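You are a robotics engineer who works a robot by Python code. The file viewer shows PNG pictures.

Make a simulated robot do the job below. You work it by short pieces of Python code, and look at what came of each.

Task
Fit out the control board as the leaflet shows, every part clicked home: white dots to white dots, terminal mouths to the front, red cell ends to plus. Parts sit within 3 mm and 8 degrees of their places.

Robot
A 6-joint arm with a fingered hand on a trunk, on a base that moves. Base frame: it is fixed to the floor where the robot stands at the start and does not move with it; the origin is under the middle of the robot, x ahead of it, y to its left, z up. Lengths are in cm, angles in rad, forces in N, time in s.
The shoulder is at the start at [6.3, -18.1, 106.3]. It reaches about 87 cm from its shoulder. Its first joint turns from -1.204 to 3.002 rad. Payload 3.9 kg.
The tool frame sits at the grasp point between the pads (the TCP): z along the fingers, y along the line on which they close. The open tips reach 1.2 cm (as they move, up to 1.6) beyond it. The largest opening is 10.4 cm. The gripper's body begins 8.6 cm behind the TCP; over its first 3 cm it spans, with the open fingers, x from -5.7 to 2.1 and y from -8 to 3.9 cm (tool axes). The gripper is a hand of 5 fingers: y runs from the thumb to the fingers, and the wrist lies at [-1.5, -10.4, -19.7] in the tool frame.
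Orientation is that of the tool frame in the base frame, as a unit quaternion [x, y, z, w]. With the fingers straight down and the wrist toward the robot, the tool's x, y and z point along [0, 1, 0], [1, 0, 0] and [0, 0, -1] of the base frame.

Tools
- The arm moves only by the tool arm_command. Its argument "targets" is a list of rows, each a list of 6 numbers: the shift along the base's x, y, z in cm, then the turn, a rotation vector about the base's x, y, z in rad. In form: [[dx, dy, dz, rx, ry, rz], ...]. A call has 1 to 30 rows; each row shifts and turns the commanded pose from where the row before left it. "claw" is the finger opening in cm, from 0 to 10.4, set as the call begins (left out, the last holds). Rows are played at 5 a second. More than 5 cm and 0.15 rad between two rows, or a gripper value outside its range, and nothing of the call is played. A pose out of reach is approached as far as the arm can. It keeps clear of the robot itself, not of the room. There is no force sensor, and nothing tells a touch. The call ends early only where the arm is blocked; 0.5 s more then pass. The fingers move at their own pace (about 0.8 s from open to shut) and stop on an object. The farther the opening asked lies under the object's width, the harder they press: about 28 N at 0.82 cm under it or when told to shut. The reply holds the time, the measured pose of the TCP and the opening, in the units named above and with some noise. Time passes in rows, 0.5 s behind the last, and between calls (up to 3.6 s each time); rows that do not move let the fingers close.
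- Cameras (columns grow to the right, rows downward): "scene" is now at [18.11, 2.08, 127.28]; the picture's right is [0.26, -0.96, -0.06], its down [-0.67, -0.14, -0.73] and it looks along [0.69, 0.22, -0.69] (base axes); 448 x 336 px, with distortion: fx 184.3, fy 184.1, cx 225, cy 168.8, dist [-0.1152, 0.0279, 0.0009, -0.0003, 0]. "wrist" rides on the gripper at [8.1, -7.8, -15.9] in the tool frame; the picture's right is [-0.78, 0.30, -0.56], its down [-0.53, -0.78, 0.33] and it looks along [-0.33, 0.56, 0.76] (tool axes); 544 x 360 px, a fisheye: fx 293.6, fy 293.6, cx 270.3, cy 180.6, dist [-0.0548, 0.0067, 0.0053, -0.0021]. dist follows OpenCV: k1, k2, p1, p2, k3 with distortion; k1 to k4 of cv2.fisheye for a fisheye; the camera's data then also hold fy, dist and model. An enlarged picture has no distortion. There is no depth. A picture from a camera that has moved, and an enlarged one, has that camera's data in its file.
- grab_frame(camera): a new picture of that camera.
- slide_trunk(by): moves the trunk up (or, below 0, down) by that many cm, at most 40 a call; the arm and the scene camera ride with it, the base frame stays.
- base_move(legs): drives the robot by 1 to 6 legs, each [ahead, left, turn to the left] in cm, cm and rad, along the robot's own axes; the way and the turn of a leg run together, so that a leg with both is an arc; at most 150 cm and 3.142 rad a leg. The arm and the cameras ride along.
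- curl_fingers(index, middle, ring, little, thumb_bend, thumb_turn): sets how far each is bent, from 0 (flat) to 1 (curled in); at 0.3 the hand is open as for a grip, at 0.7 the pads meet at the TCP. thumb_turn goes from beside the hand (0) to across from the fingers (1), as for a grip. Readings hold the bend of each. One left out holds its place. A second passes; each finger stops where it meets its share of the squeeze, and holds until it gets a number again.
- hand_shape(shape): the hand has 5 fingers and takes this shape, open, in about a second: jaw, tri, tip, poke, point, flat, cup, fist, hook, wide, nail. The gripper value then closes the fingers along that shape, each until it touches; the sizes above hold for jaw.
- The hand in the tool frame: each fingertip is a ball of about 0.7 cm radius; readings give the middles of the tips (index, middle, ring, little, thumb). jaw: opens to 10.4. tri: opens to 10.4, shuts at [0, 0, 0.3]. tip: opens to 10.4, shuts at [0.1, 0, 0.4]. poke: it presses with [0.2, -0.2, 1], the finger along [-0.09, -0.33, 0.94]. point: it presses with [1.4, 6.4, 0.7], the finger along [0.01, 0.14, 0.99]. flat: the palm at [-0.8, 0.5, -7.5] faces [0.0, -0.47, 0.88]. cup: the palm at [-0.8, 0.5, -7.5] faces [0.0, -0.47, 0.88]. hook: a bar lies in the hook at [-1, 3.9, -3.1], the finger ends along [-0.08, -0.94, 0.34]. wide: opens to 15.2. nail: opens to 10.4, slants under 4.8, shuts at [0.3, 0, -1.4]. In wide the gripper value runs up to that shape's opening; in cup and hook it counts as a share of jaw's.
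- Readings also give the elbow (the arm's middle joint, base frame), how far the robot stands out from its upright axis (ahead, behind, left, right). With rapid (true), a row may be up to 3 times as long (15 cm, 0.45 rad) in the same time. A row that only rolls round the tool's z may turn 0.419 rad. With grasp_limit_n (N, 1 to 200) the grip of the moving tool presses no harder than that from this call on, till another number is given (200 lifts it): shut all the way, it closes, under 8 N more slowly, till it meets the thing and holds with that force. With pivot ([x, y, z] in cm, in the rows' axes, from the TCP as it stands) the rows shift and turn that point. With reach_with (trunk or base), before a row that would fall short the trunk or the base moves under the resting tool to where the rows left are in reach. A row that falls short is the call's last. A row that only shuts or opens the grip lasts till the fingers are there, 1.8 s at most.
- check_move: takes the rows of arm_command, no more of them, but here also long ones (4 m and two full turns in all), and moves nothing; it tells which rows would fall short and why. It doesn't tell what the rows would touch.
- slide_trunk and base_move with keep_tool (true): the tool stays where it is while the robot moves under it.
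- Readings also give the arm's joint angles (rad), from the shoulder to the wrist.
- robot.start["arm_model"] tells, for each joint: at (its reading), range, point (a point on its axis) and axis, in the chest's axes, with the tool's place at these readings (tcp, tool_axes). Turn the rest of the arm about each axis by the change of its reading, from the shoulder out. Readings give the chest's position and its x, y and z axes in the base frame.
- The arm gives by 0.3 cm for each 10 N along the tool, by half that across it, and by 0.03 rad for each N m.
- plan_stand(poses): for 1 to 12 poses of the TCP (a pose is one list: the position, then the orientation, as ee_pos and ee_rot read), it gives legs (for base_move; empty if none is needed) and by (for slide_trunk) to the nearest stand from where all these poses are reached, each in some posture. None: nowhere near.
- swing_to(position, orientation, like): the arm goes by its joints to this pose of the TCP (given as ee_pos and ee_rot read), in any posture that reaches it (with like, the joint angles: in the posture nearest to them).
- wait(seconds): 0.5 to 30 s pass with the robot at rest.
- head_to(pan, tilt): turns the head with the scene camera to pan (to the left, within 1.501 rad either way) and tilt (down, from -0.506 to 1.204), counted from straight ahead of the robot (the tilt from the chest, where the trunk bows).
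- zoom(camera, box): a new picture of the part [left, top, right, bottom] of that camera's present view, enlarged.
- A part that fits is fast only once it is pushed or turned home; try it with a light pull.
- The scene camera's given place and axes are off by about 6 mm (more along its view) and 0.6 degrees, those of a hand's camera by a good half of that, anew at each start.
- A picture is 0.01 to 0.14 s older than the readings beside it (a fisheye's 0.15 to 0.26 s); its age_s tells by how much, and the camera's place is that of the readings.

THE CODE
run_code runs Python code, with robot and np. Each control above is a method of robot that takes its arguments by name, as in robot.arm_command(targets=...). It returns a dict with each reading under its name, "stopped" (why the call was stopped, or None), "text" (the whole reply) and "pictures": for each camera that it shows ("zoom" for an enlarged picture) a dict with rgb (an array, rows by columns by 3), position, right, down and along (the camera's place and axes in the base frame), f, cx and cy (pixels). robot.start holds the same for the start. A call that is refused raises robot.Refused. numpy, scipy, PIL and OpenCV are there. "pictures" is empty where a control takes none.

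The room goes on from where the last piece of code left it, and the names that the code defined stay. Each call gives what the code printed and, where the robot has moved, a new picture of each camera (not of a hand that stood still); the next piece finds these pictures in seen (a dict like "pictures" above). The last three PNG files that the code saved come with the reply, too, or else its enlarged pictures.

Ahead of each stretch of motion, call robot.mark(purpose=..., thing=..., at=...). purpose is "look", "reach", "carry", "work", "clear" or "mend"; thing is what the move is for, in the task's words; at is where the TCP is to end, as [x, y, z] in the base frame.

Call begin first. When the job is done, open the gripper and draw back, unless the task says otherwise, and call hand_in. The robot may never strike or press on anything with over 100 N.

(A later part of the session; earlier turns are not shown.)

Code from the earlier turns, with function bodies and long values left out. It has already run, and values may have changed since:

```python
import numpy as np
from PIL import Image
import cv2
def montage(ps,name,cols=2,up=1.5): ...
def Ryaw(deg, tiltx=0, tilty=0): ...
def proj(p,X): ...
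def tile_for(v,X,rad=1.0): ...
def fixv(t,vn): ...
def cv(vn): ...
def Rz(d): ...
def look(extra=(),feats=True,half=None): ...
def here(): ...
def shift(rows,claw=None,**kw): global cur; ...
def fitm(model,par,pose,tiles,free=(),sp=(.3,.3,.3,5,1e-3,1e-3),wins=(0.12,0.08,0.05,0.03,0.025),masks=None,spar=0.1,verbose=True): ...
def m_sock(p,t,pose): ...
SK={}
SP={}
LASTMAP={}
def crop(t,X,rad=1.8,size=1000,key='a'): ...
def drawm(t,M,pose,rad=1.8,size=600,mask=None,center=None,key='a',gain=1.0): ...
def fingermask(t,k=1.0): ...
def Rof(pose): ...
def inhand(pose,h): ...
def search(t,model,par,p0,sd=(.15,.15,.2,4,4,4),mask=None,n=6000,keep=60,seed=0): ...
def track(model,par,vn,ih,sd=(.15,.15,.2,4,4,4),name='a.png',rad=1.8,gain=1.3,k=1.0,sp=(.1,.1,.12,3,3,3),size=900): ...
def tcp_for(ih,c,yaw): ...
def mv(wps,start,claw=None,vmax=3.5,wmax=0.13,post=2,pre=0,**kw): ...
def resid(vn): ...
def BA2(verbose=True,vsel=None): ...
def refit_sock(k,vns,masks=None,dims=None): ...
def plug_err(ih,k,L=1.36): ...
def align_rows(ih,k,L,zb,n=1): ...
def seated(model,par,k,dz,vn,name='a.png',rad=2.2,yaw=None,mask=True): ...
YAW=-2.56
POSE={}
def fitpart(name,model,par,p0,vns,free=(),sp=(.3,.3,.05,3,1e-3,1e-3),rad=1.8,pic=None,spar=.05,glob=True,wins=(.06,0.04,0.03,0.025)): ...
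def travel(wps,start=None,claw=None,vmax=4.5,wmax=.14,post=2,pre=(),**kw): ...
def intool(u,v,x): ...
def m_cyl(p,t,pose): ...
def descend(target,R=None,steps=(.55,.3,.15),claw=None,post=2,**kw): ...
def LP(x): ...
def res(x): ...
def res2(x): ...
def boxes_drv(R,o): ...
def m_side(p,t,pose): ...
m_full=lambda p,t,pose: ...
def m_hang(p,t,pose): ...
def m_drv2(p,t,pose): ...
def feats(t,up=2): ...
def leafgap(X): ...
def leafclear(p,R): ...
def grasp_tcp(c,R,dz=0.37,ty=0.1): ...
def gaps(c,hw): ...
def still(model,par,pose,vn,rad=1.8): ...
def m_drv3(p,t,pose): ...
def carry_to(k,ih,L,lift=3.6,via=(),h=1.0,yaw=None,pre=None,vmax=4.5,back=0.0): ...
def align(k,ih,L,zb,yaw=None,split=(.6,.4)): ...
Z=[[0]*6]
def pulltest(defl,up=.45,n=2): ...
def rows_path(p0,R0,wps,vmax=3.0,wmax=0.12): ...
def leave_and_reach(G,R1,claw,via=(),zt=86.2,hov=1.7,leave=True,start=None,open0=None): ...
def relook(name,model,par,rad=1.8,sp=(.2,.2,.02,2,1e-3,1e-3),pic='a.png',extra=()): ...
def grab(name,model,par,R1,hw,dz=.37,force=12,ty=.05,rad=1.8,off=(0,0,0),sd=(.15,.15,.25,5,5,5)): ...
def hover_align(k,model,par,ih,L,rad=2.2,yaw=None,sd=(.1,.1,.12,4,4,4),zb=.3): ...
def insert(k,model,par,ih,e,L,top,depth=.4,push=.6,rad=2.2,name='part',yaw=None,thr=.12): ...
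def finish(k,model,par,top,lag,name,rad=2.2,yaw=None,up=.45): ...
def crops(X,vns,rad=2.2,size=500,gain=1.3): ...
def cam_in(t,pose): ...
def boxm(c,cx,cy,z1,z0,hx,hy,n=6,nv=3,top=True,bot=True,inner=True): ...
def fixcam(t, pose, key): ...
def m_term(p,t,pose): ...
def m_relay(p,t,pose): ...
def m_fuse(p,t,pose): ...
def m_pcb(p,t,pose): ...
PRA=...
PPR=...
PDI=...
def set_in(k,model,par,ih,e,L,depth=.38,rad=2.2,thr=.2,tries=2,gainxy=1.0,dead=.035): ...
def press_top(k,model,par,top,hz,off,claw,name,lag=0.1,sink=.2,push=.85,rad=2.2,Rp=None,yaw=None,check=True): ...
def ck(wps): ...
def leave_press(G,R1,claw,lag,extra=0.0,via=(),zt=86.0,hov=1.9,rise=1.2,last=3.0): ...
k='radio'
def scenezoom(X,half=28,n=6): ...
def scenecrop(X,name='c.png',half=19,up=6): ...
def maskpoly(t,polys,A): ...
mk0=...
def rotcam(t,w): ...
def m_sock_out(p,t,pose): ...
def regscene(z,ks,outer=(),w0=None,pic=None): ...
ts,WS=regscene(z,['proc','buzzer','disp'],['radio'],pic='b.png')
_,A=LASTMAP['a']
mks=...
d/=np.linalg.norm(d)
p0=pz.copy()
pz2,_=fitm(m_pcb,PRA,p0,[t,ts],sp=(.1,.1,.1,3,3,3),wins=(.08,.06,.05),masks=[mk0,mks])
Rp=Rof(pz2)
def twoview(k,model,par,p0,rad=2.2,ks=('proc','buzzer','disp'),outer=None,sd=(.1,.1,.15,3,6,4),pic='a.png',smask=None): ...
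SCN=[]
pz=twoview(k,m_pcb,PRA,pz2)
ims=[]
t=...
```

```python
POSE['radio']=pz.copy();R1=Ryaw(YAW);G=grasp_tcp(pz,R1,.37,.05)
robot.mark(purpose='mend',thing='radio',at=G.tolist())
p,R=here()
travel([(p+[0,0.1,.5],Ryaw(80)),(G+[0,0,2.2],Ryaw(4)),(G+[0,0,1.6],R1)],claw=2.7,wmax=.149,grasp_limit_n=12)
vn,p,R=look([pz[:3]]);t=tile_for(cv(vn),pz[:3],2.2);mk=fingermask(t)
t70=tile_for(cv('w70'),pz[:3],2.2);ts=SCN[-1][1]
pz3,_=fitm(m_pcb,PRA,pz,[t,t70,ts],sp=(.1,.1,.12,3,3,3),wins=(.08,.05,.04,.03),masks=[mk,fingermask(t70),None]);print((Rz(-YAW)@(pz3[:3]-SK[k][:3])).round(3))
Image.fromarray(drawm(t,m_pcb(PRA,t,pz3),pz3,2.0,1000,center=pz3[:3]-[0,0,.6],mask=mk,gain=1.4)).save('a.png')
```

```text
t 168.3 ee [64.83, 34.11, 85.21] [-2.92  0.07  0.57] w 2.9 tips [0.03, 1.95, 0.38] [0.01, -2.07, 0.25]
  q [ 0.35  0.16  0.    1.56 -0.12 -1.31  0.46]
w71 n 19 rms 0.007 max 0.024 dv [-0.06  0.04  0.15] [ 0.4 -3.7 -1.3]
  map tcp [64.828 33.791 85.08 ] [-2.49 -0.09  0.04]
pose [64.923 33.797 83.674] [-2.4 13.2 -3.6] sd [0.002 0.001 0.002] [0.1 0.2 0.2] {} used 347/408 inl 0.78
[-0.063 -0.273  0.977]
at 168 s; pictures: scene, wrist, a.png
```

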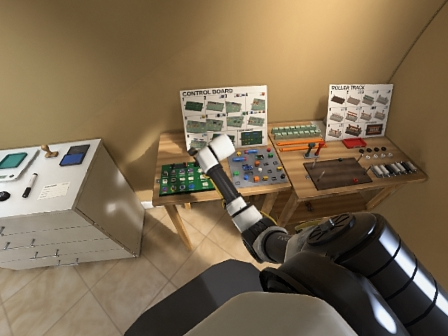

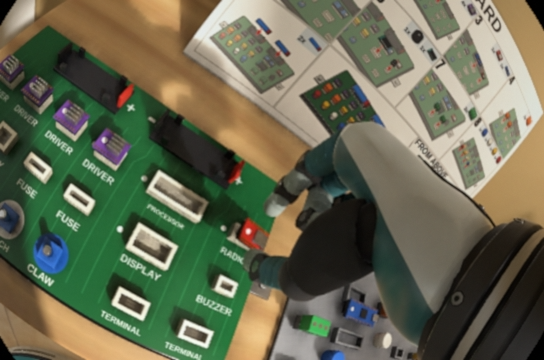

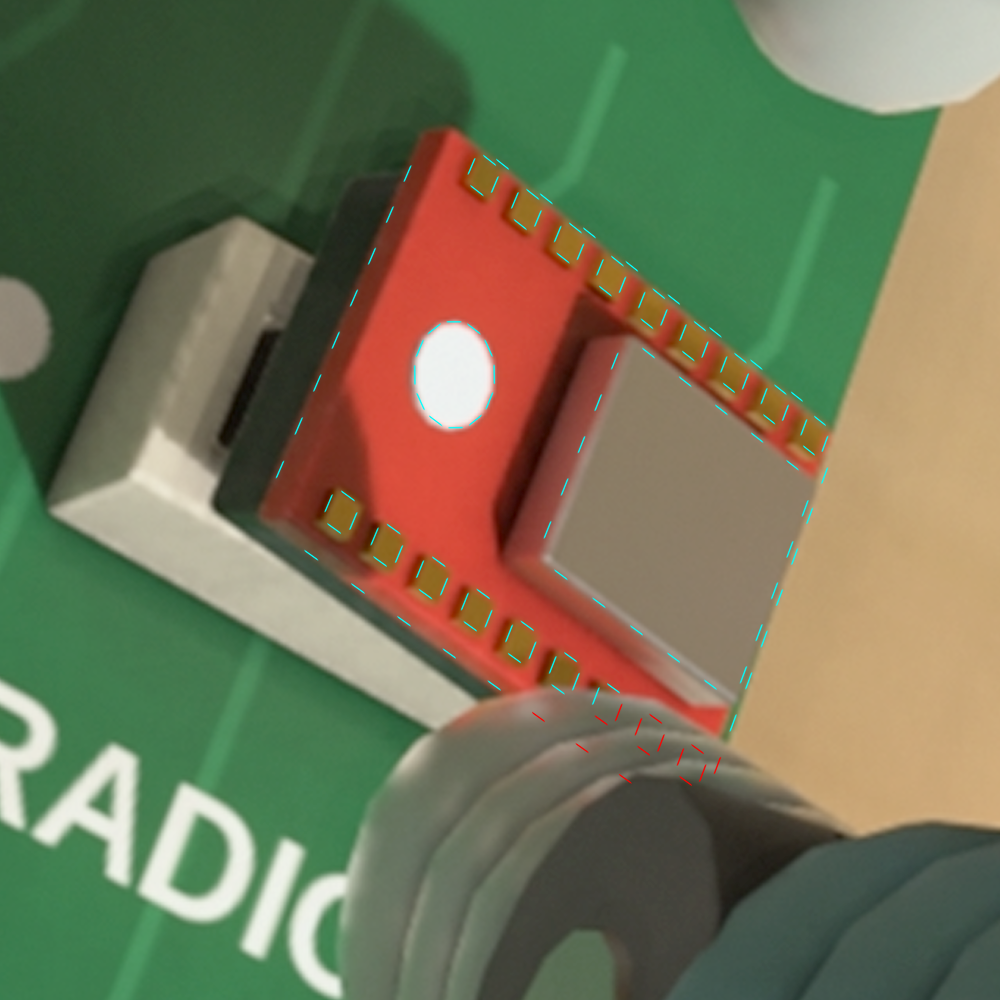

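```python
X=SK[k][:3]+Rz(YAW)@[0,.8,0]
u=proj(cv(vn)['full'],X)[0];zz=robot.zoom(camera='wrist',box=[int(u[0]-24),int(u[1]-16),int(u[0]+24),int(u[1]+16)])['pictures']['zoom'];tz=fixv(zz,vn)
im,A=crop(tz,X,.75,1000);im=(255*(im/255.)**(1/1.8)).astype(np.uint8);im0=im.copy()
P=lambda W:proj(tz,np.array(W))@A[:,:2].T+A[:,2]
def poly(W,col,closed=True): cv2.polylines(im,[np.round(P(W)*16).astype(np.int32)],closed,col,1,cv2.LINE_AA,4)
poly([SK[k][:3]+Rz(YAW)@[a*.3,b*.8,0] for a,b in((1,1),(1,-1),(-1,-1),(-1,1))],(0,255,255))
Rp=Rof(pz3)
for Lx,col in((1.19,(255,0,0)),(1.3,(255,255,0))):
    poly([pz3[:3]+Rp@[a*.25,.745,-b] for a,b in((1,.69),(1,Lx),(-1,Lx),(-1,.69))],col)
poly([pz3[:3]+Rp@[a*.75,b*1.1,-.69] for a,b in((1,1),(1,-1),(-1,-1),(-1,1))],(0,255,0))
montage([im0,im],'a.png',2,.8)
```

```text
at 168 s; pictures: a.png
```

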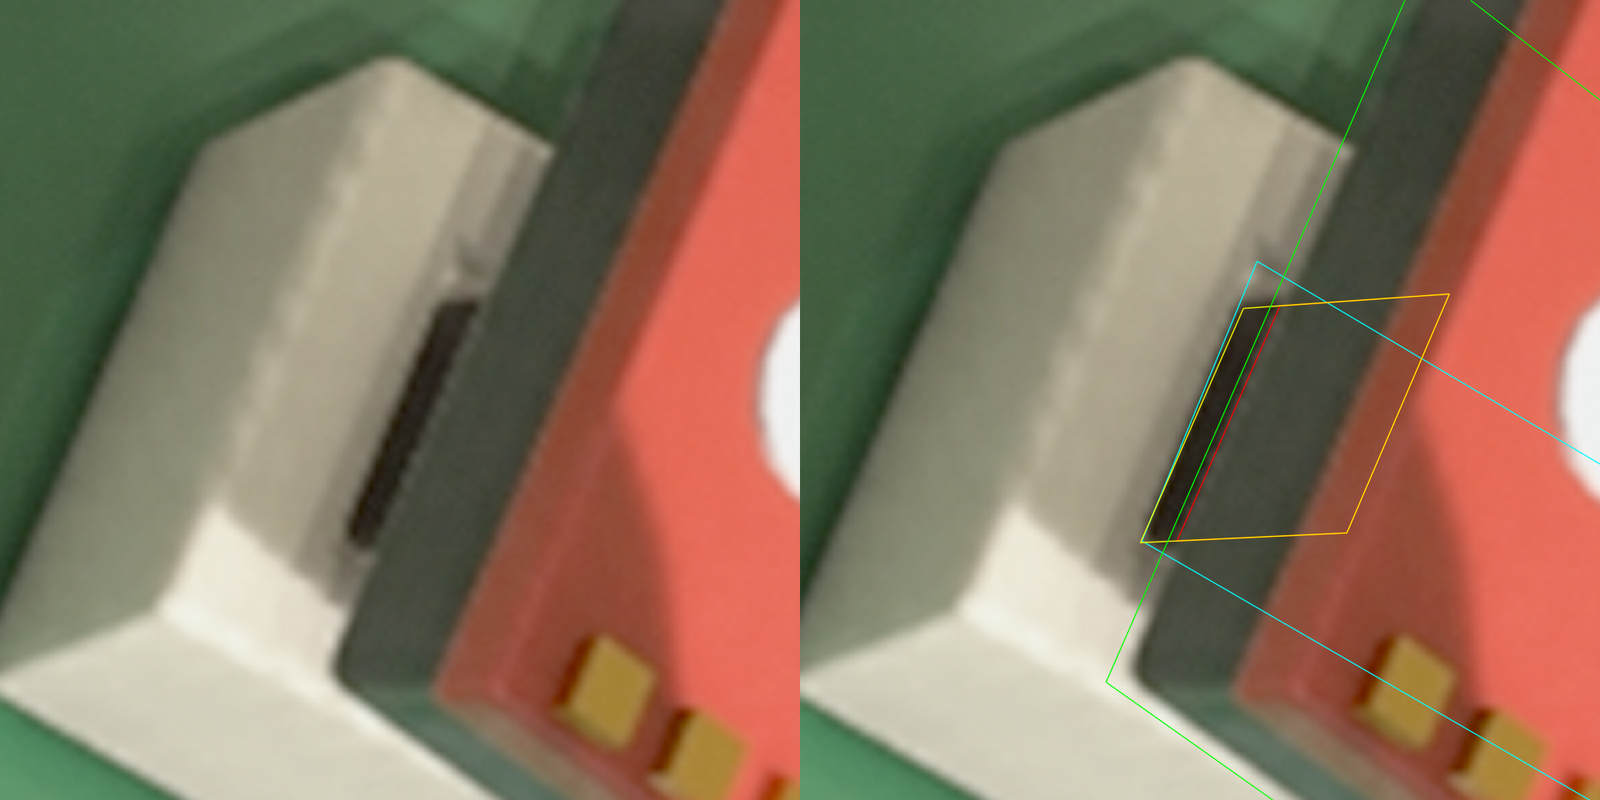

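```python
p,R=here();c=pz3[:3]+Rof(pz3)@[0,.8,0];T=c-R@[.05,-.05,0]+[0,0,.76];print(T)
robot.mark(purpose='mend',thing='radio',at=(T-[0,0,.4]).tolist())
d=T-p
shift([[d[0]*.5,d[1]*.5,.05],[d[0]*.5,d[1]*.5,0],[0,0,d[2]-.05],[0,0,-.2],[0,0,-.2]]+Z*2,claw=0,grasp_limit_n=15);zc=T[2]-.4
vn,p,R=look([pz3[:3]]);print('lag',p[2]-zc);t=tile_for(cv(vn),pz3[:3],2.2)
Image.fromarray(drawm(t,m_pcb(PRA,t,pz3),pz3,2.0,900,center=pz3[:3]-[0,0,.6],gain=1.4)).save('a.png')
```

```text
[64.99886188 34.5233198  84.61864275]
t 170.2 ee [64.99, 34.92, 84.43] [-2.75 -0.01  0.32] w 0.62 tips [0.14, 0.77, 0.34] [-0.01, -0.87, 0.33]
w72 n 19 rms 0.006 max 0.023 dv [-0.06  0.01  0.06] [ 0.2 -2.1 -1.6]
  map tcp [65.02  34.53  84.325] [-2.47 -0.18  0.01]
lag 0.10664800879015957
at 170 s; pictures: scene, wrist, a.png
```

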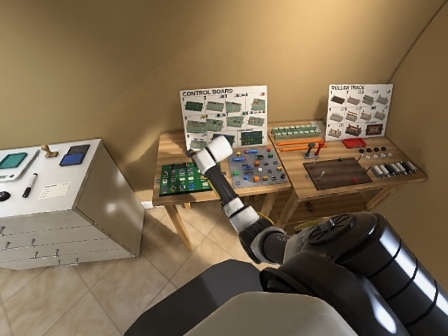

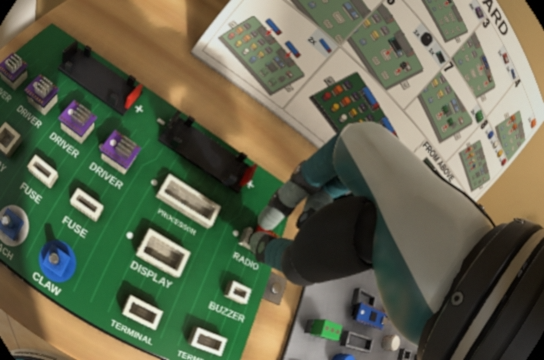

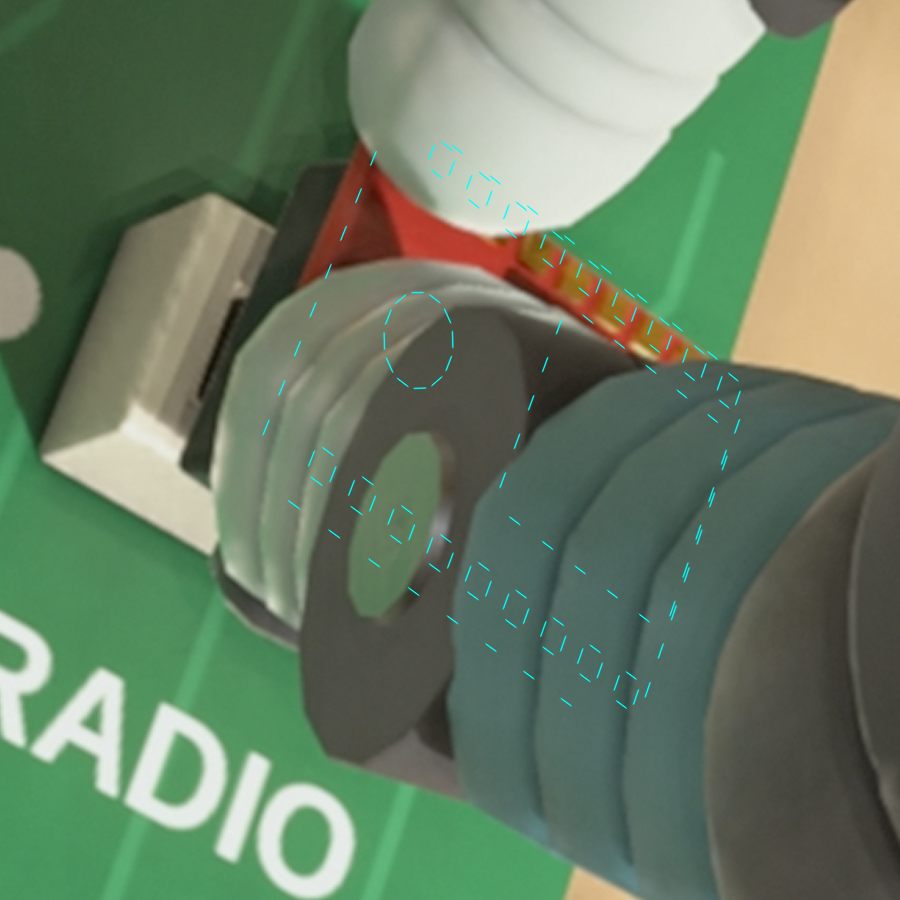

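```python
shift([[0,0,-.2],[0,0,-.2]]+Z*2);zc-=.4
vn,p,R=look([pz3[:3]]);print('lag',p[2]-zc);t=tile_for(cv(vn),pz3[:3],2.2)
Image.fromarray(drawm(t,m_pcb(PRA,t,pz3),pz3,2.0,900,center=pz3[:3]-[0,0,.6],gain=1.4)).save('a.png')
```

```text
t 171.2 ee [64.94, 34.97, 84.36] [-2.84 -0.17  0.48] w 0.53 tips [0.2, 0.52, 0.27] [0.06, -0.88, 0.23]
w73 n 20 rms 0.006 max 0.021 dv [0.01 0.07 0.09] [ 0.8  1.6 -0.1]
  map tcp [65.055 34.654 84.287] [-2.47 -0.38  0.06]
lag 0.46827549607913
at 171 s; pictures: scene, wrist, a.png
```

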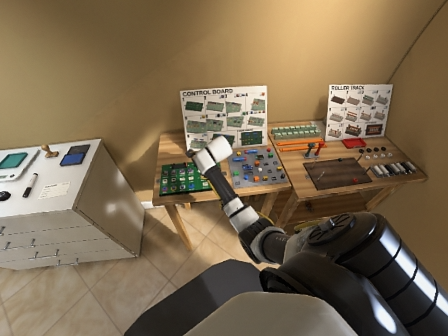

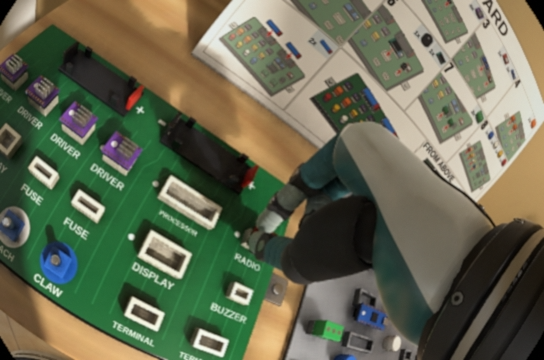

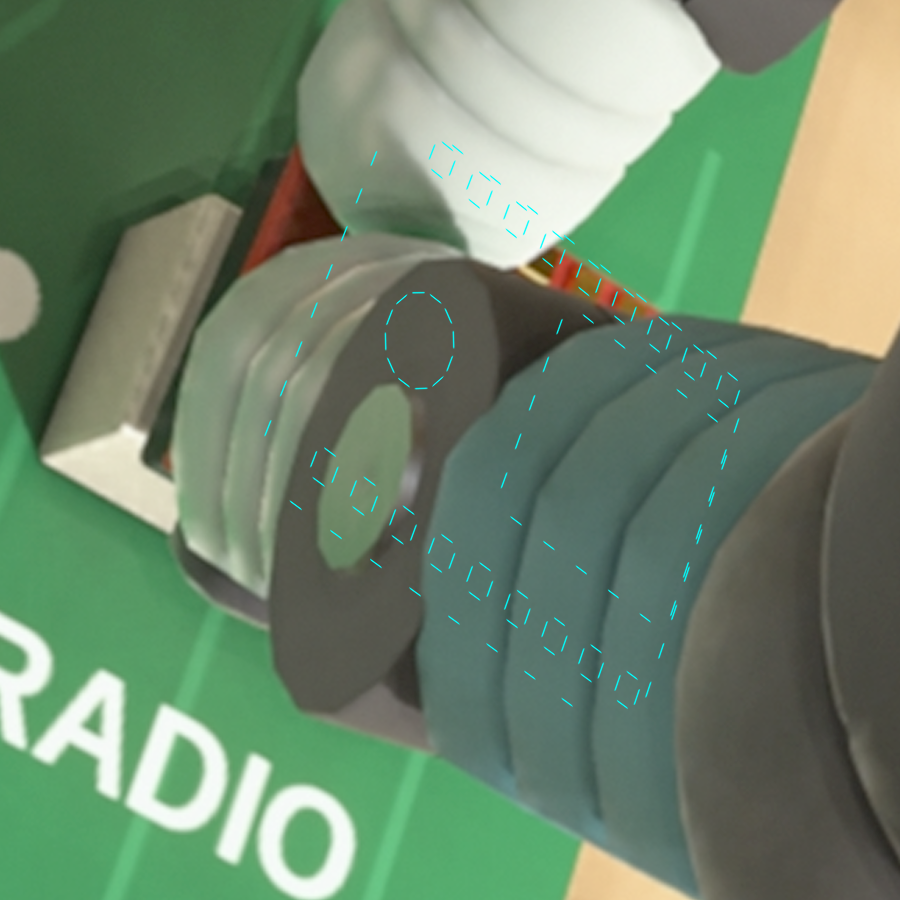

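```python
z=scenezoom(SK[k][:3]+[0,.3,.7],19,2);Image.fromarray(z['rgb'].astype(np.uint8)).resize((896,666),Image.BICUBIC).save('c.png')
def m_hdr(p,t,pose):
    c=fixcam(t,pose,'pcb');return boxm(c,0,0,-.3,-p['bh'],p['bx'],p['by'],n=8,nv=2,top=False,inner=False)
def m_pcb3(p,t,pose): return m_pcb(p,t,pose)+m_hdr(p,t,pose)
PRA.update(bx=.75,by=1.1,bh=.62)
t71=tile_for(cv('w71'),pz3[:3],2.2)
pz4,PRA=fitm(m_pcb3,PRA,pz3,[t71,t70,tile_for(cv('w70'),pz3[:3],2.2)][:2],free=('bx','by','bh','cx','ch','cz','th'),sp=(.005,.005,.005,.2,.2,.2),wins=(.06,.04,.03),masks=[fingermask(t71),fingermask(t70)],spar=.05)
ims=[]
for pp in (np.r_[SK[k][:2],SK[k][2]+1.17,YAW,0,0],np.r_[SK[k][:2],SK[k][2]+.69,YAW,0,0]):
    ims.append(drawm(t,m_pcb3(PRA,t,pp),pp,1.8,750,center=pz3[:3]-[0,-.3,.6],gain=1.5))
montage(ims,'a.png',2,1)
```

```text
pose [64.922 33.797 83.672] [-2.5 13.3 -3.5] sd [0.001 0.001 0.002] [0.1 0.1 0.1] {'bx': 0.729, 'by': 1.107, 'bh': 0.66, 'cx': 0.487, 'ch': 0.595, 'cz': 0.251, 'th': 0.188} used 196/312 inl 0.83
at 171 s; pictures: c.png, a.png
```

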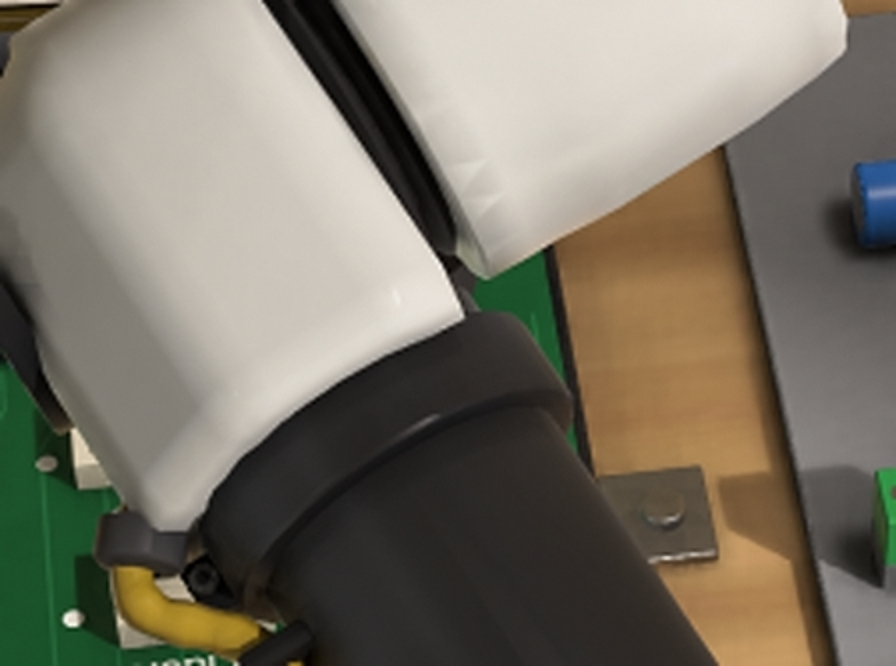

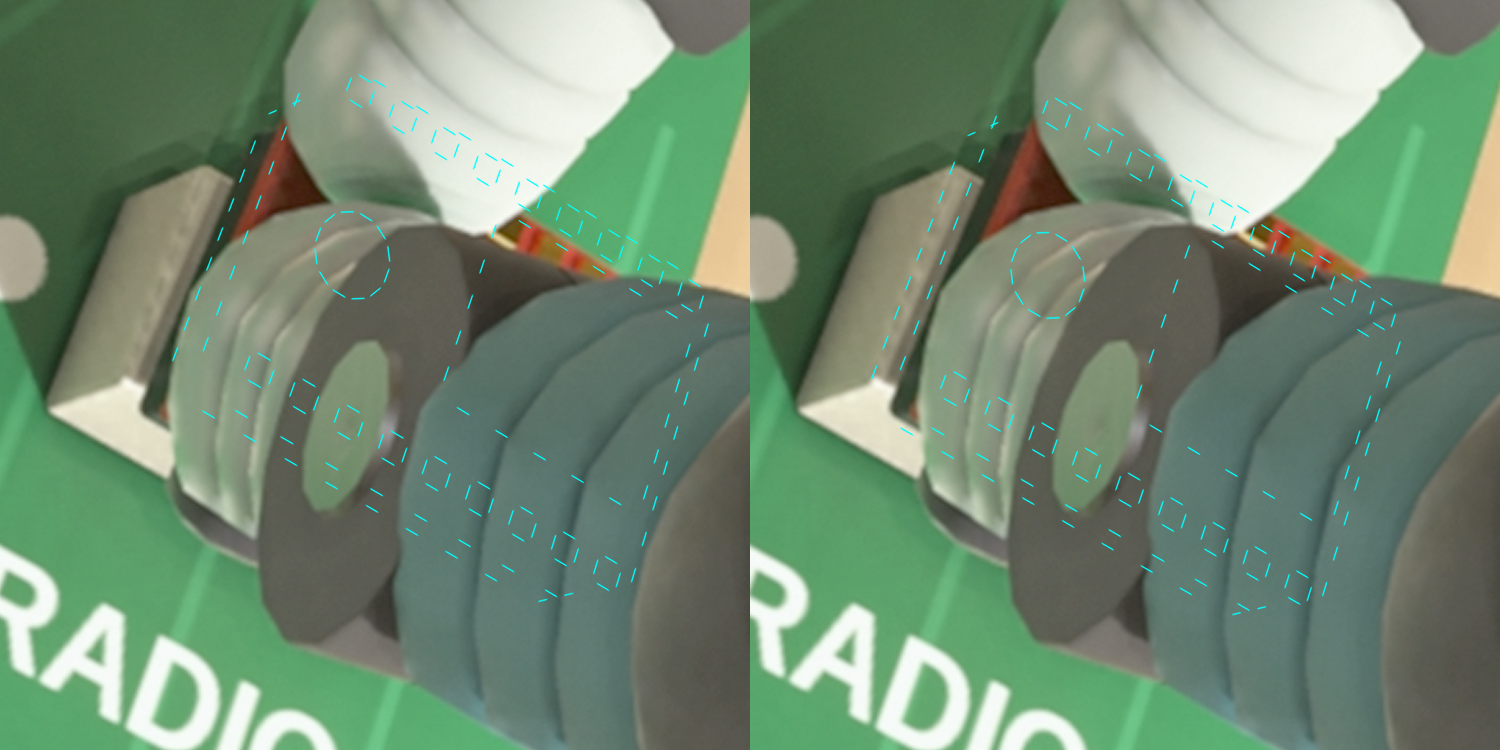

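```python
pp=np.r_[SK[k][:2],SK[k][2]+1.17,YAW,0,0];drawm(t,None,pp,1.8,750,center=pz3[:3]-[0,-.3,.6]);_,A=LASTMAP['a']
mk0=maskpoly(t,[[(280,60),(285,120),(325,200),(240,235),(185,300),(168,400),(170,480),(260,640),(750,750),(750,280),(610,275),(490,235),(530,205),(750,100),(750,0),(300,0)]],A)
best=[]
for tx in(0,5,10):
  for dz in(0.9,1.15):
    p0=np.r_[SK[k][:2]+[0,-tx*.021],SK[k][2]+dz,YAW,tx,-3]
    p1,sc=search(t,m_pcb3,PRA,p0,(.05,.05,.08,.7,2,2),mk0,n=2000)
    print(tx,dz,(p1[:3]-SK[k][:3]).round(2),p1[3:].round(1),round(sc,3));best.append((sc,p1))
p1=max(best,key=lambda a:a[0])[1]
Image.fromarray(drawm(t,m_pcb3(PRA,t,p1),p1,1.8,900,center=pz3[:3]-[0,-.3,.6],gain=1.5,mask=mk0)).save('a.png')
```

```text
0 0.9 [-0.07 -0.06  0.91] [-2.9 -0.3 -3. ] 0.252
0 1.15 [-0.11 -0.01  1.02] [-3.1 -0.4 -2.3] 0.233
5 0.9 [-0.05 -0.08  0.88] [-2.5  1.7 -2.6] 0.239
5 1.15 [-0.1  -0.03  0.98] [-2.6  2.  -2.3] 0.205
10 0.9 [-0.01 -0.12  0.82] [-2.6  7.9 -3.9] 0.216
10 1.15 [ 0.04 -0.17  1.15] [-2.6 10.6 -2.1] 0.15
at 171 s; pictures: a.png
```

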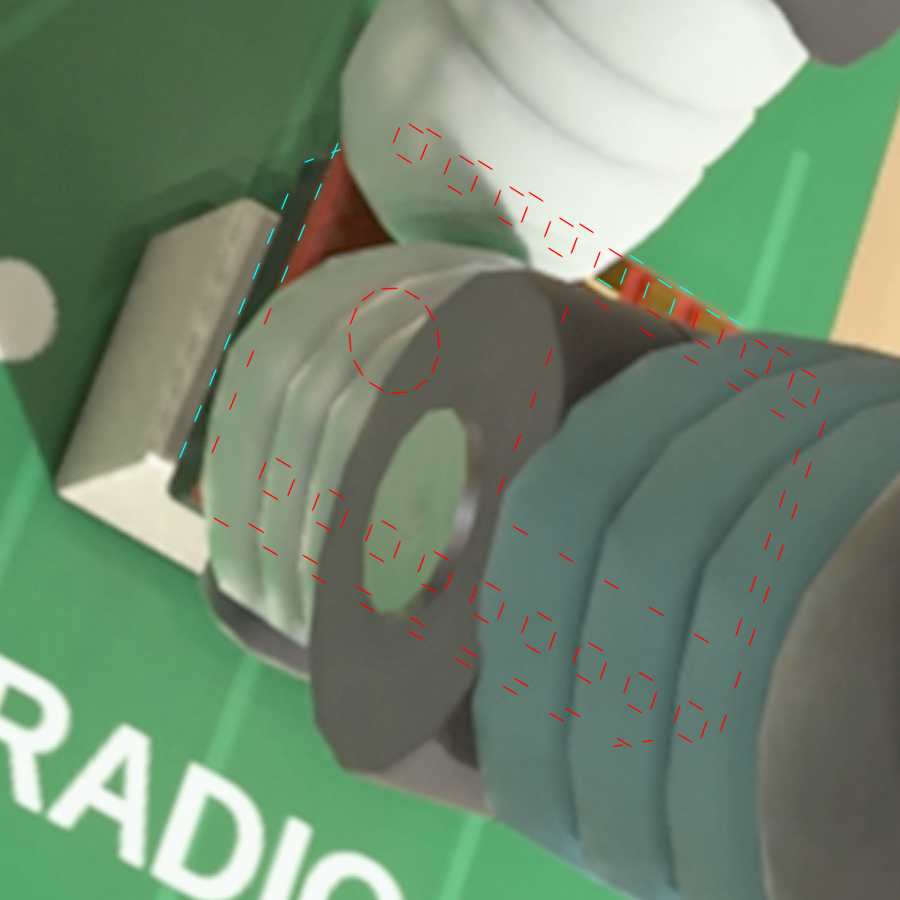

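```python
robot.mark(purpose='work',thing='radio',at=[65.0,33.9,84.2])
shift([[0,0,.6],[0,-.15,.5],[0,-.45,.1]]+Z*2);zc+=1.2
vn,p,R=look([pz3[:3]]);t=tile_for(cv(vn),pz3[:3],2.2)
pz,_=track(m_pcb3,PRA,vn,inhand(np.r_[SK[k][:2],SK[k][2]+1.0,YAW,0,0],here()),sd=(.06,.06,.15,1,3,3),rad=2.0);print((pz[:3]-SK[k][:3]).round(3))
```

```text
t 172.6 ee [64.9, 34.26, 85.04] [-2.84 -0.08  0.08] w 0.0 tips [0.23, 0.48, 0.43] [-0.13, -0.43, 0.37]
w74 n 19 rms 0.006 max 0.023 dv [-0.04  0.13  0.03] [ 0.4 -2.3  0.6]
  map tcp [64.997 33.837 84.896] [-2.46 -0.2  -0.39]
  search [64.89 34.01 83.64 -3.11  0.49 -5.17] 0.675
pose [64.887 34.017 83.662] [-3.   0.1 -5.1] sd [0.011 0.012 0.027] [0.1 0.3 0.2] {} used 93/156 inl 0.90
  in hand [ 0.183 -0.122  1.233] moved [-0.055 -0.109  0.036] [-5.1  0.3  0.5]
[-0.111 -0.051  0.964]
at 173 s; pictures: scene, wrist, a.png
```

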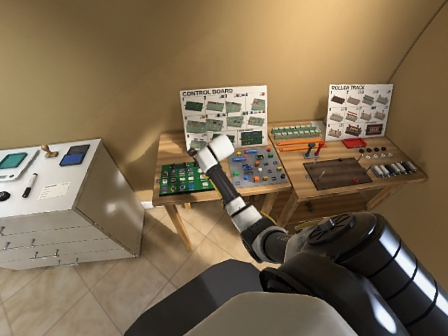

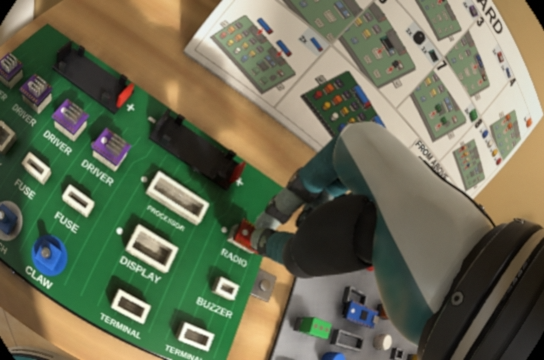

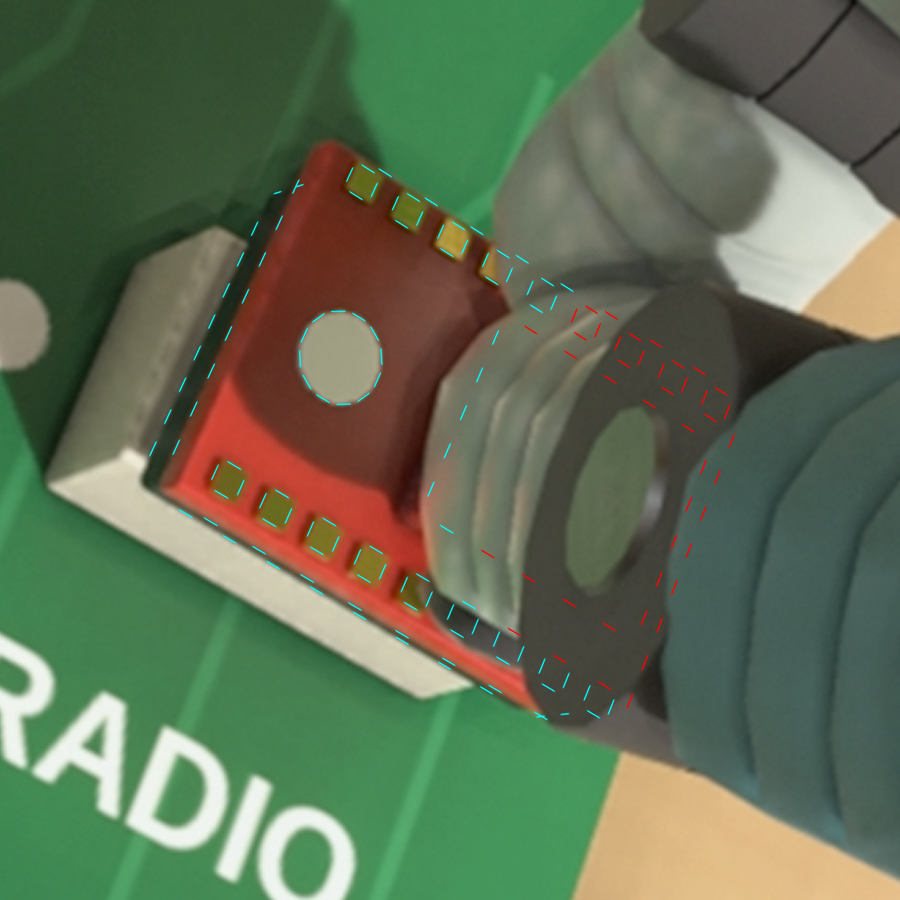

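```python
p,R=here();zc=p[2]-1.2
shift([[-.08,0,-.15],[.05,0,-.2],[.06,0,-.25],[.03,-.03,-.3],[0,-.03,-.3]]+Z*2)
vn,p,R=look([SK[k][:3]+[0,0,.7]]);lag=p[2]-zc;print('lag',lag)
pz,_=track(m_pcb3,PRA,vn,inhand(np.r_[SK[k][:2],SK[k][2]+.8,YAW,0,0],here()),sd=(.06,.06,.15,1,3,3),rad=2.0);print((pz[:3]-SK[k][:3]).round(3))
```

```text
t 174.5 ee [65.03, 34.29, 84.41] [-2.68 -0.41  0.07] w 0.0 tips [0.09, 0.49, 0.38] [-0.18, -0.37, 0.35]
w75 n 19 rms 0.006 max 0.023 dv [0.05 0.1  0.03] [ 1.3 -0.4 -1.1]
  map tcp [65.089 33.819 84.25 ] [-2.45 -0.58 -0.33]
lag 0.553979954809833
  search [64.98 34.02 83.5  -0.93  1.08  0.21] 0.628
pose [64.982 34.013 83.49 ] [-1.   1.4  0.4] sd [0.014 0.015 0.034] [0.1 0.3 0.2] {} used 81/156 inl 0.88
  in hand [ 0.194 -0.123  0.758] moved [-0.055 -0.014  0.008] [ 0.4  1.4 -1.6]
[-0.016 -0.054  0.792]
at 174 s; pictures: scene, wrist, a.png
```

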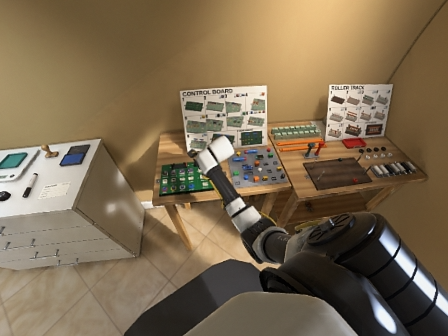

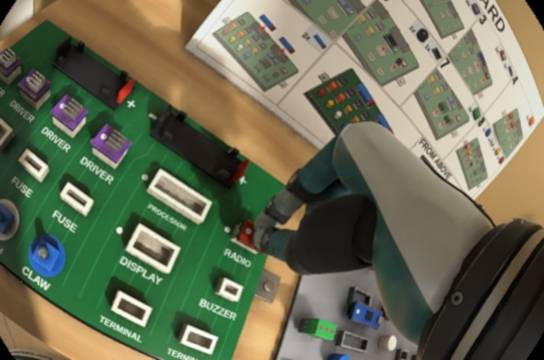

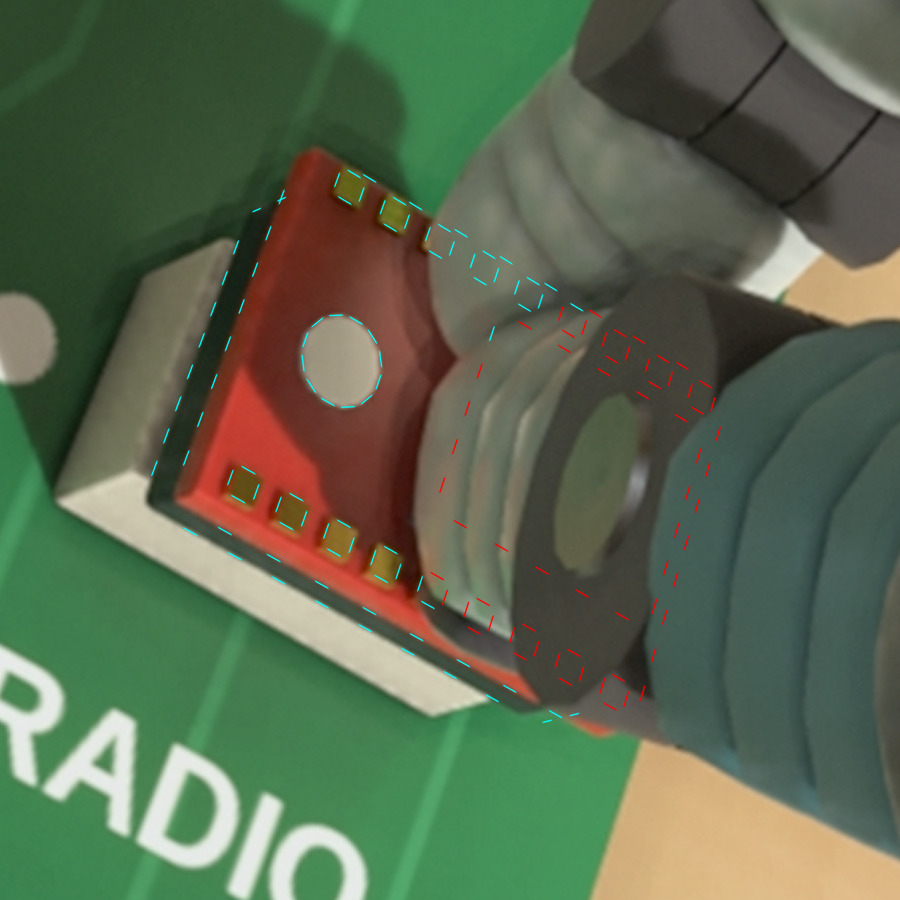

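```python
shift([[0,.04,-.2],[0,.04,-.2]]+Z*2);zc-=.4
vn,p,R=look([SK[k][:3]+[0,0,.7]]);lag=p[2]-zc;print('lag',lag)
pz,_=track(m_pcb3,PRA,vn,inhand(np.r_[SK[k][:2],SK[k][2]+.72,YAW,0,0],here()),sd=(.06,.06,.1,1,3,3),rad=2.0);print((pz[:3]-SK[k][:3]).round(3))
```

```text
t 175.4 ee [65.09, 34.43, 84.27] [-2.75 -0.57  0.07] w 0.0 tips [0.24, 0.41, 0.43] [-0.32, -0.44, 0.19]
w76 n 19 rms 0.006 max 0.023 dv [ 0.06  0.02 -0.01] [-0.3 -1.6 -0.3]
  map tcp [65.093 33.961 84.157] [-2.48 -0.76 -0.3 ]
lag 0.8604499853871062
  search [ 6.501e+01  3.407e+01  8.341e+01 -5.000e-02 -1.740e+00  1.240e+00] 0.605
pose [65.005 34.074 83.419] [ 0.3 -1.9  1.1] sd [0.014 0.015 0.034] [0.1 0.3 0.2] {} used 79/156 inl 0.87
  in hand [ 0.113 -0.103  0.736] moved [ 0.007  0.006 -0.001] [ 1.1 -1.9 -2.9]
[0.007 0.007 0.721]
at 175 s; pictures: scene, wrist, a.png
```

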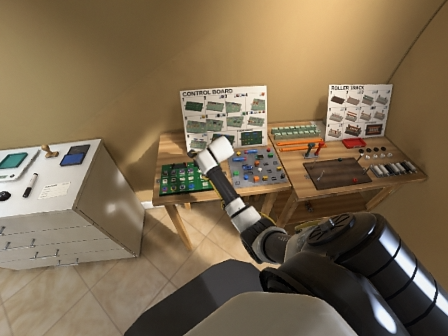

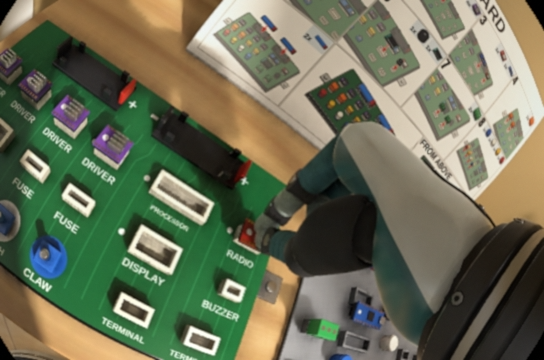

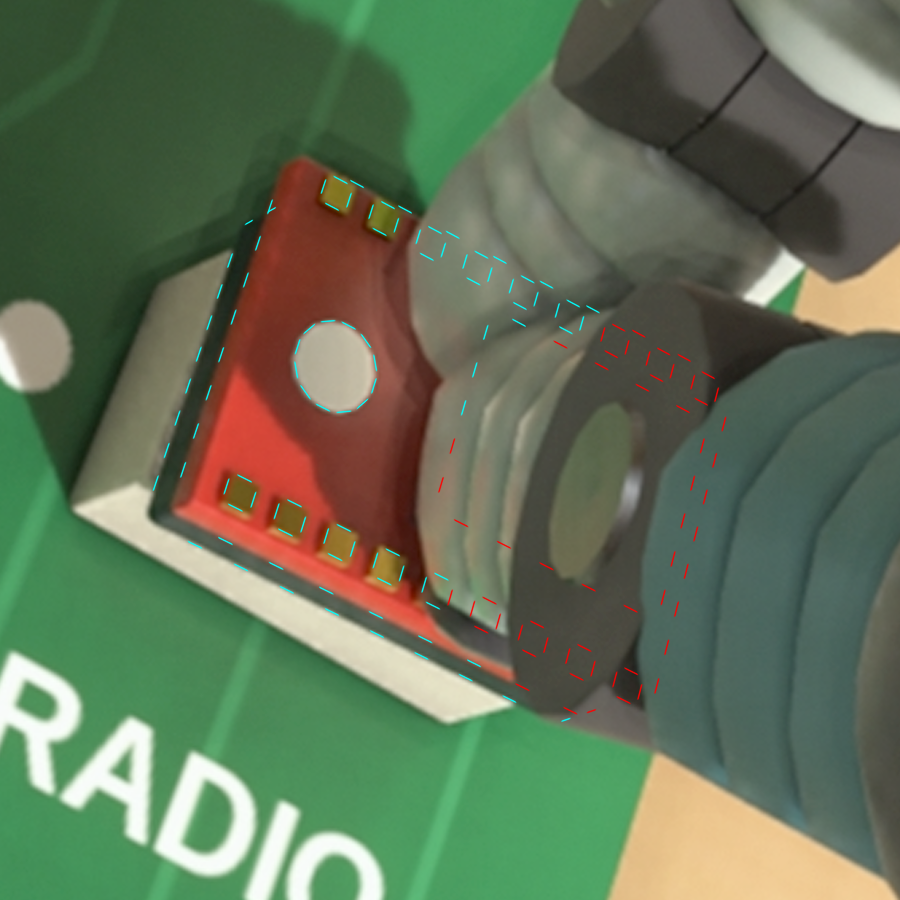

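```python
shift([[0,0,.5],[0,0,.6]]);zc+=1.1
shift([[0,0,0.02]]+Z,claw=2.7)
vn,p,R=look([SK[k][:3]+[0,0,.7]])
pz,_=track(m_pcb3,PRA,vn,inhand(np.r_[SK[k][:2],SK[k][2]+.72,YAW,0,0],here()),sd=(.06,.06,.1,2,3,3),rad=2.0);print((pz[:3]-SK[k][:3]).round(3))
```

```text
t 176.3 ee [64.86, 34.38, 84.48] [-2.75  0.08 -0.08] w 0.0 tips [0.24, 0.41, 0.43] [-0.32, -0.44, 0.19]
t 177.6 ee [64.88, 34.39, 84.52] [-2.75  0.   -0.  ] w 2.57 tips [-0.03, 2.2, 0.42] [0.0, -2.14, 0.31]
w77 n 19 rms 0.006 max 0.022 dv [ 0.02  0.12 -0.03] [ 0.8 -0.4  0.8]
  map tcp [64.984 33.948 84.424] [-2.45 -0.17 -0.35]
  search [65.01 34.06 83.37  0.42 -0.34  0.25] 1.104
pose [64.993 34.081 83.414] [0.6 0.  0.1] sd [0.01  0.012 0.024] [0.1 0.2 0.2] {} used 149/156 inl 0.82
  in hand [ 0.139 -0.     1.009] moved [ 0.013 -0.006  0.003] [ 0.1  0.  -3.2]
[-0.005  0.014  0.717]
at 178 s; pictures: scene, wrist, a.png
```

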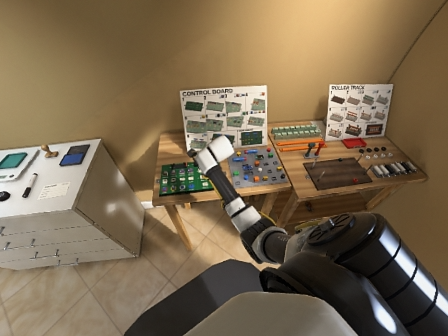

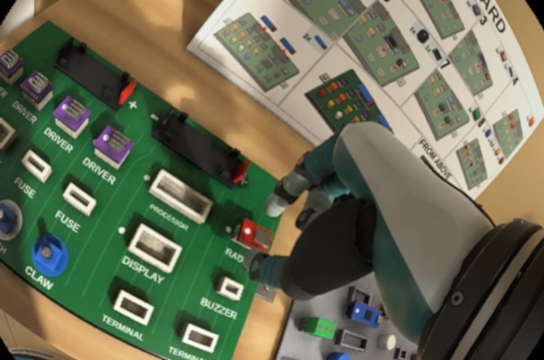

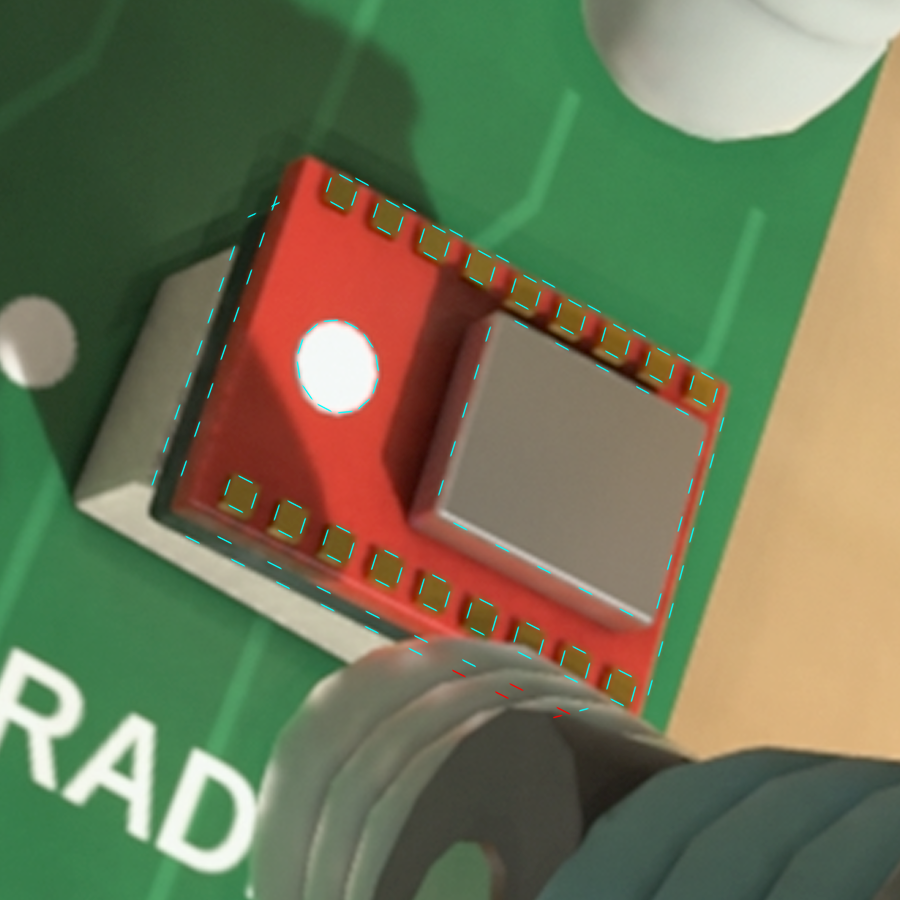

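```python
p,R=here();G=grasp_tcp(pz,R,.37,.05);d=G-p
robot.mark(purpose='work',thing='radio',at=G.tolist())
shift([[d[0],d[1],d[2]*.5],[0,0,d[2]*.35],[0,0,d[2]*.15-.05]])
shift(Z,claw=0,grasp_limit_n=2)
shift([[0,0,.2],[0,0,.2]]+Z*2)
vn,p,R=look([SK[k][:3]+[0,0,.7]])
pz,_=track(m_pcb3,PRA,vn,inhand(pz,here()),sd=(.06,.06,.2,2,3,3),rad=2.0);print((pz[:3]-SK[k][:3]).round(3))
```

```text
t 178.5 ee [64.88, 34.28, 83.22] [-2.75  0.   -0.  ] w 2.57 tips [-0.03, 2.2, 0.42] [0.0, -2.14, 0.31]
t 179.6 ee [64.9, 34.28, 83.19] [-2.75  0.   -0.  ] w 1.3 tips [0.12, 1.3, 0.41] [0.02, -1.61, 0.27]
t 180.8 ee [65.01, 34.43, 83.69] [-2.75  0.   -0.  ] w 1.26 tips [0.03, 1.37, 0.47] [0.0, -1.52, 0.34]
w78 n 17 rms 0.006 max 0.023 dv [0.17 0.03 0.  ] [ 0.4 -0.  -0.6]
  map tcp [64.985 34.074 83.523] [-2.47 -0.21 -0.39]
  search [65.   34.05 83.37  0.31 -0.98  0.32] 0.766
pose [65.034 34.016 83.304] [ 0.4 -1.1 -0.5] sd [0.013 0.014 0.026] [0.1 0.2 0.3] {} used 105/156 inl 0.80
  in hand [-0.054  0.05   0.219] moved [-0.062  0.043  0.111] [-0.7 -1.1  0.3]
[ 0.035 -0.051  0.606]
at 181 s; pictures: scene, wrist, a.png
```

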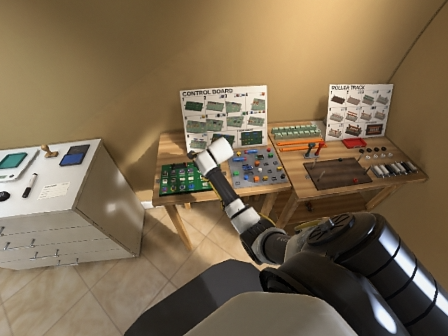

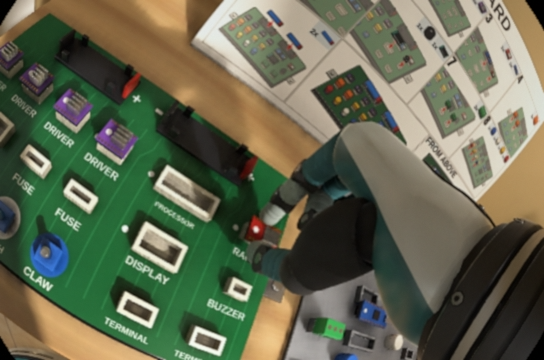

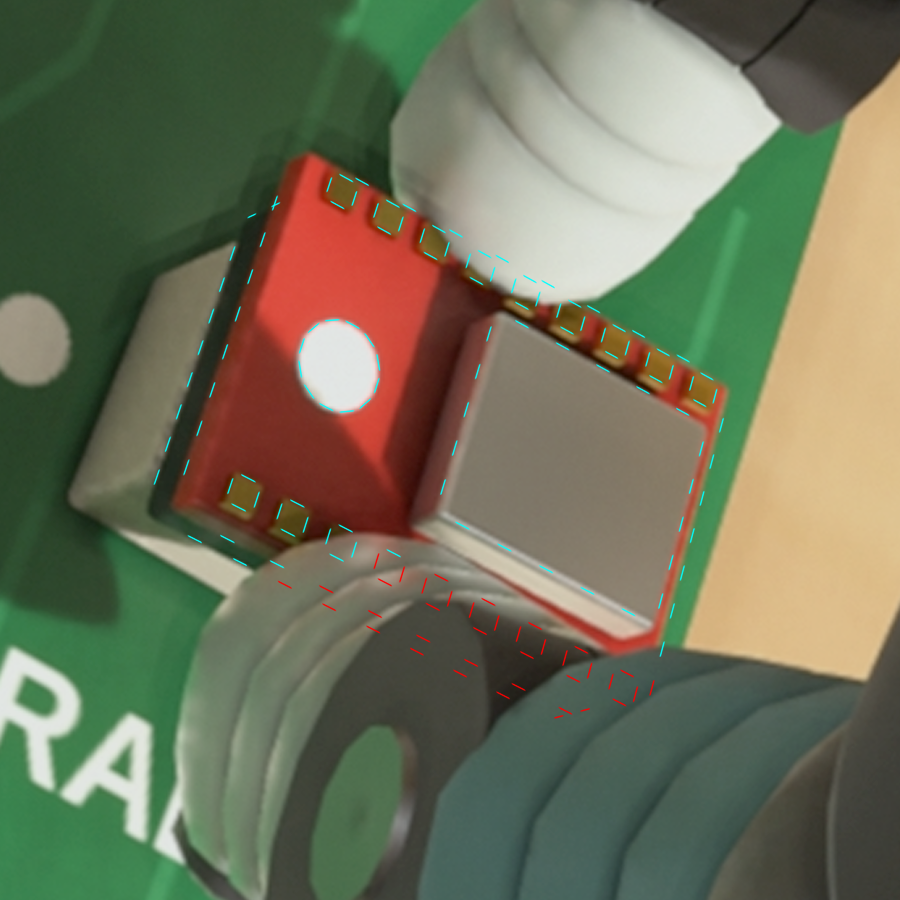

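```python
R1=Ryaw(POSE['proc'][3]+90);G=grasp_tcp(POSE['proc']+[-.1,0,0,0,0,0],R1,.45,0.0);print(G)
robot.mark(purpose='reach',thing='processor',at=G.tolist())
p,R=here()
travel([(p+[0,0,.7],R),(p+[0,0,2.0],R),(np.r_[G[:2]+[0,1.5],85.6],Ryaw(POSE['proc'][3]+82)),(G+[0,0,3.1],R1),(G+[0,0,2.5],R1)],claw=5.3,wmax=.149,grasp_limit_n=12)
PPR.update(bx=.93,by=2.2,bh=.66,th=.17);PDI.update(bx=1.18,by=1.89,bh=.66,th=.17)
pz=relook('proc',m_pcb,PPR,rad=2.9,extra=[POSE['relay2'][:3]])
```

```text
[63.03536693 19.19807863 81.85923722]
t 184.1 ee [62.72, 19.5, 84.55] [87.48  0.46  0.12] w 5.35 tips [-0.03, 3.39, 0.38] [0.0, -3.55, 0.24]
  q [ 0.5   0.74  0.    1.14  1.28 -1.59 -1.34]
w79 n 21 rms 0.004 max 0.011 dv [ 0.13  0.28 -0.07] [ 0.8 -1.   0.5]
  map tcp [63.025 19.203 84.398] [87.65  0.14  0.35]
pose [63.09  19.192 82.202] [-2.2  0.  -0. ] sd [0.006 0.006 0.013] [0.1 0.  0. ] {} used 169/216 inl 0.54
  moved [ 0.   -0.01 -0.01  0.16] score 0.95
at 184 s; pictures: scene, wrist, a.png
```

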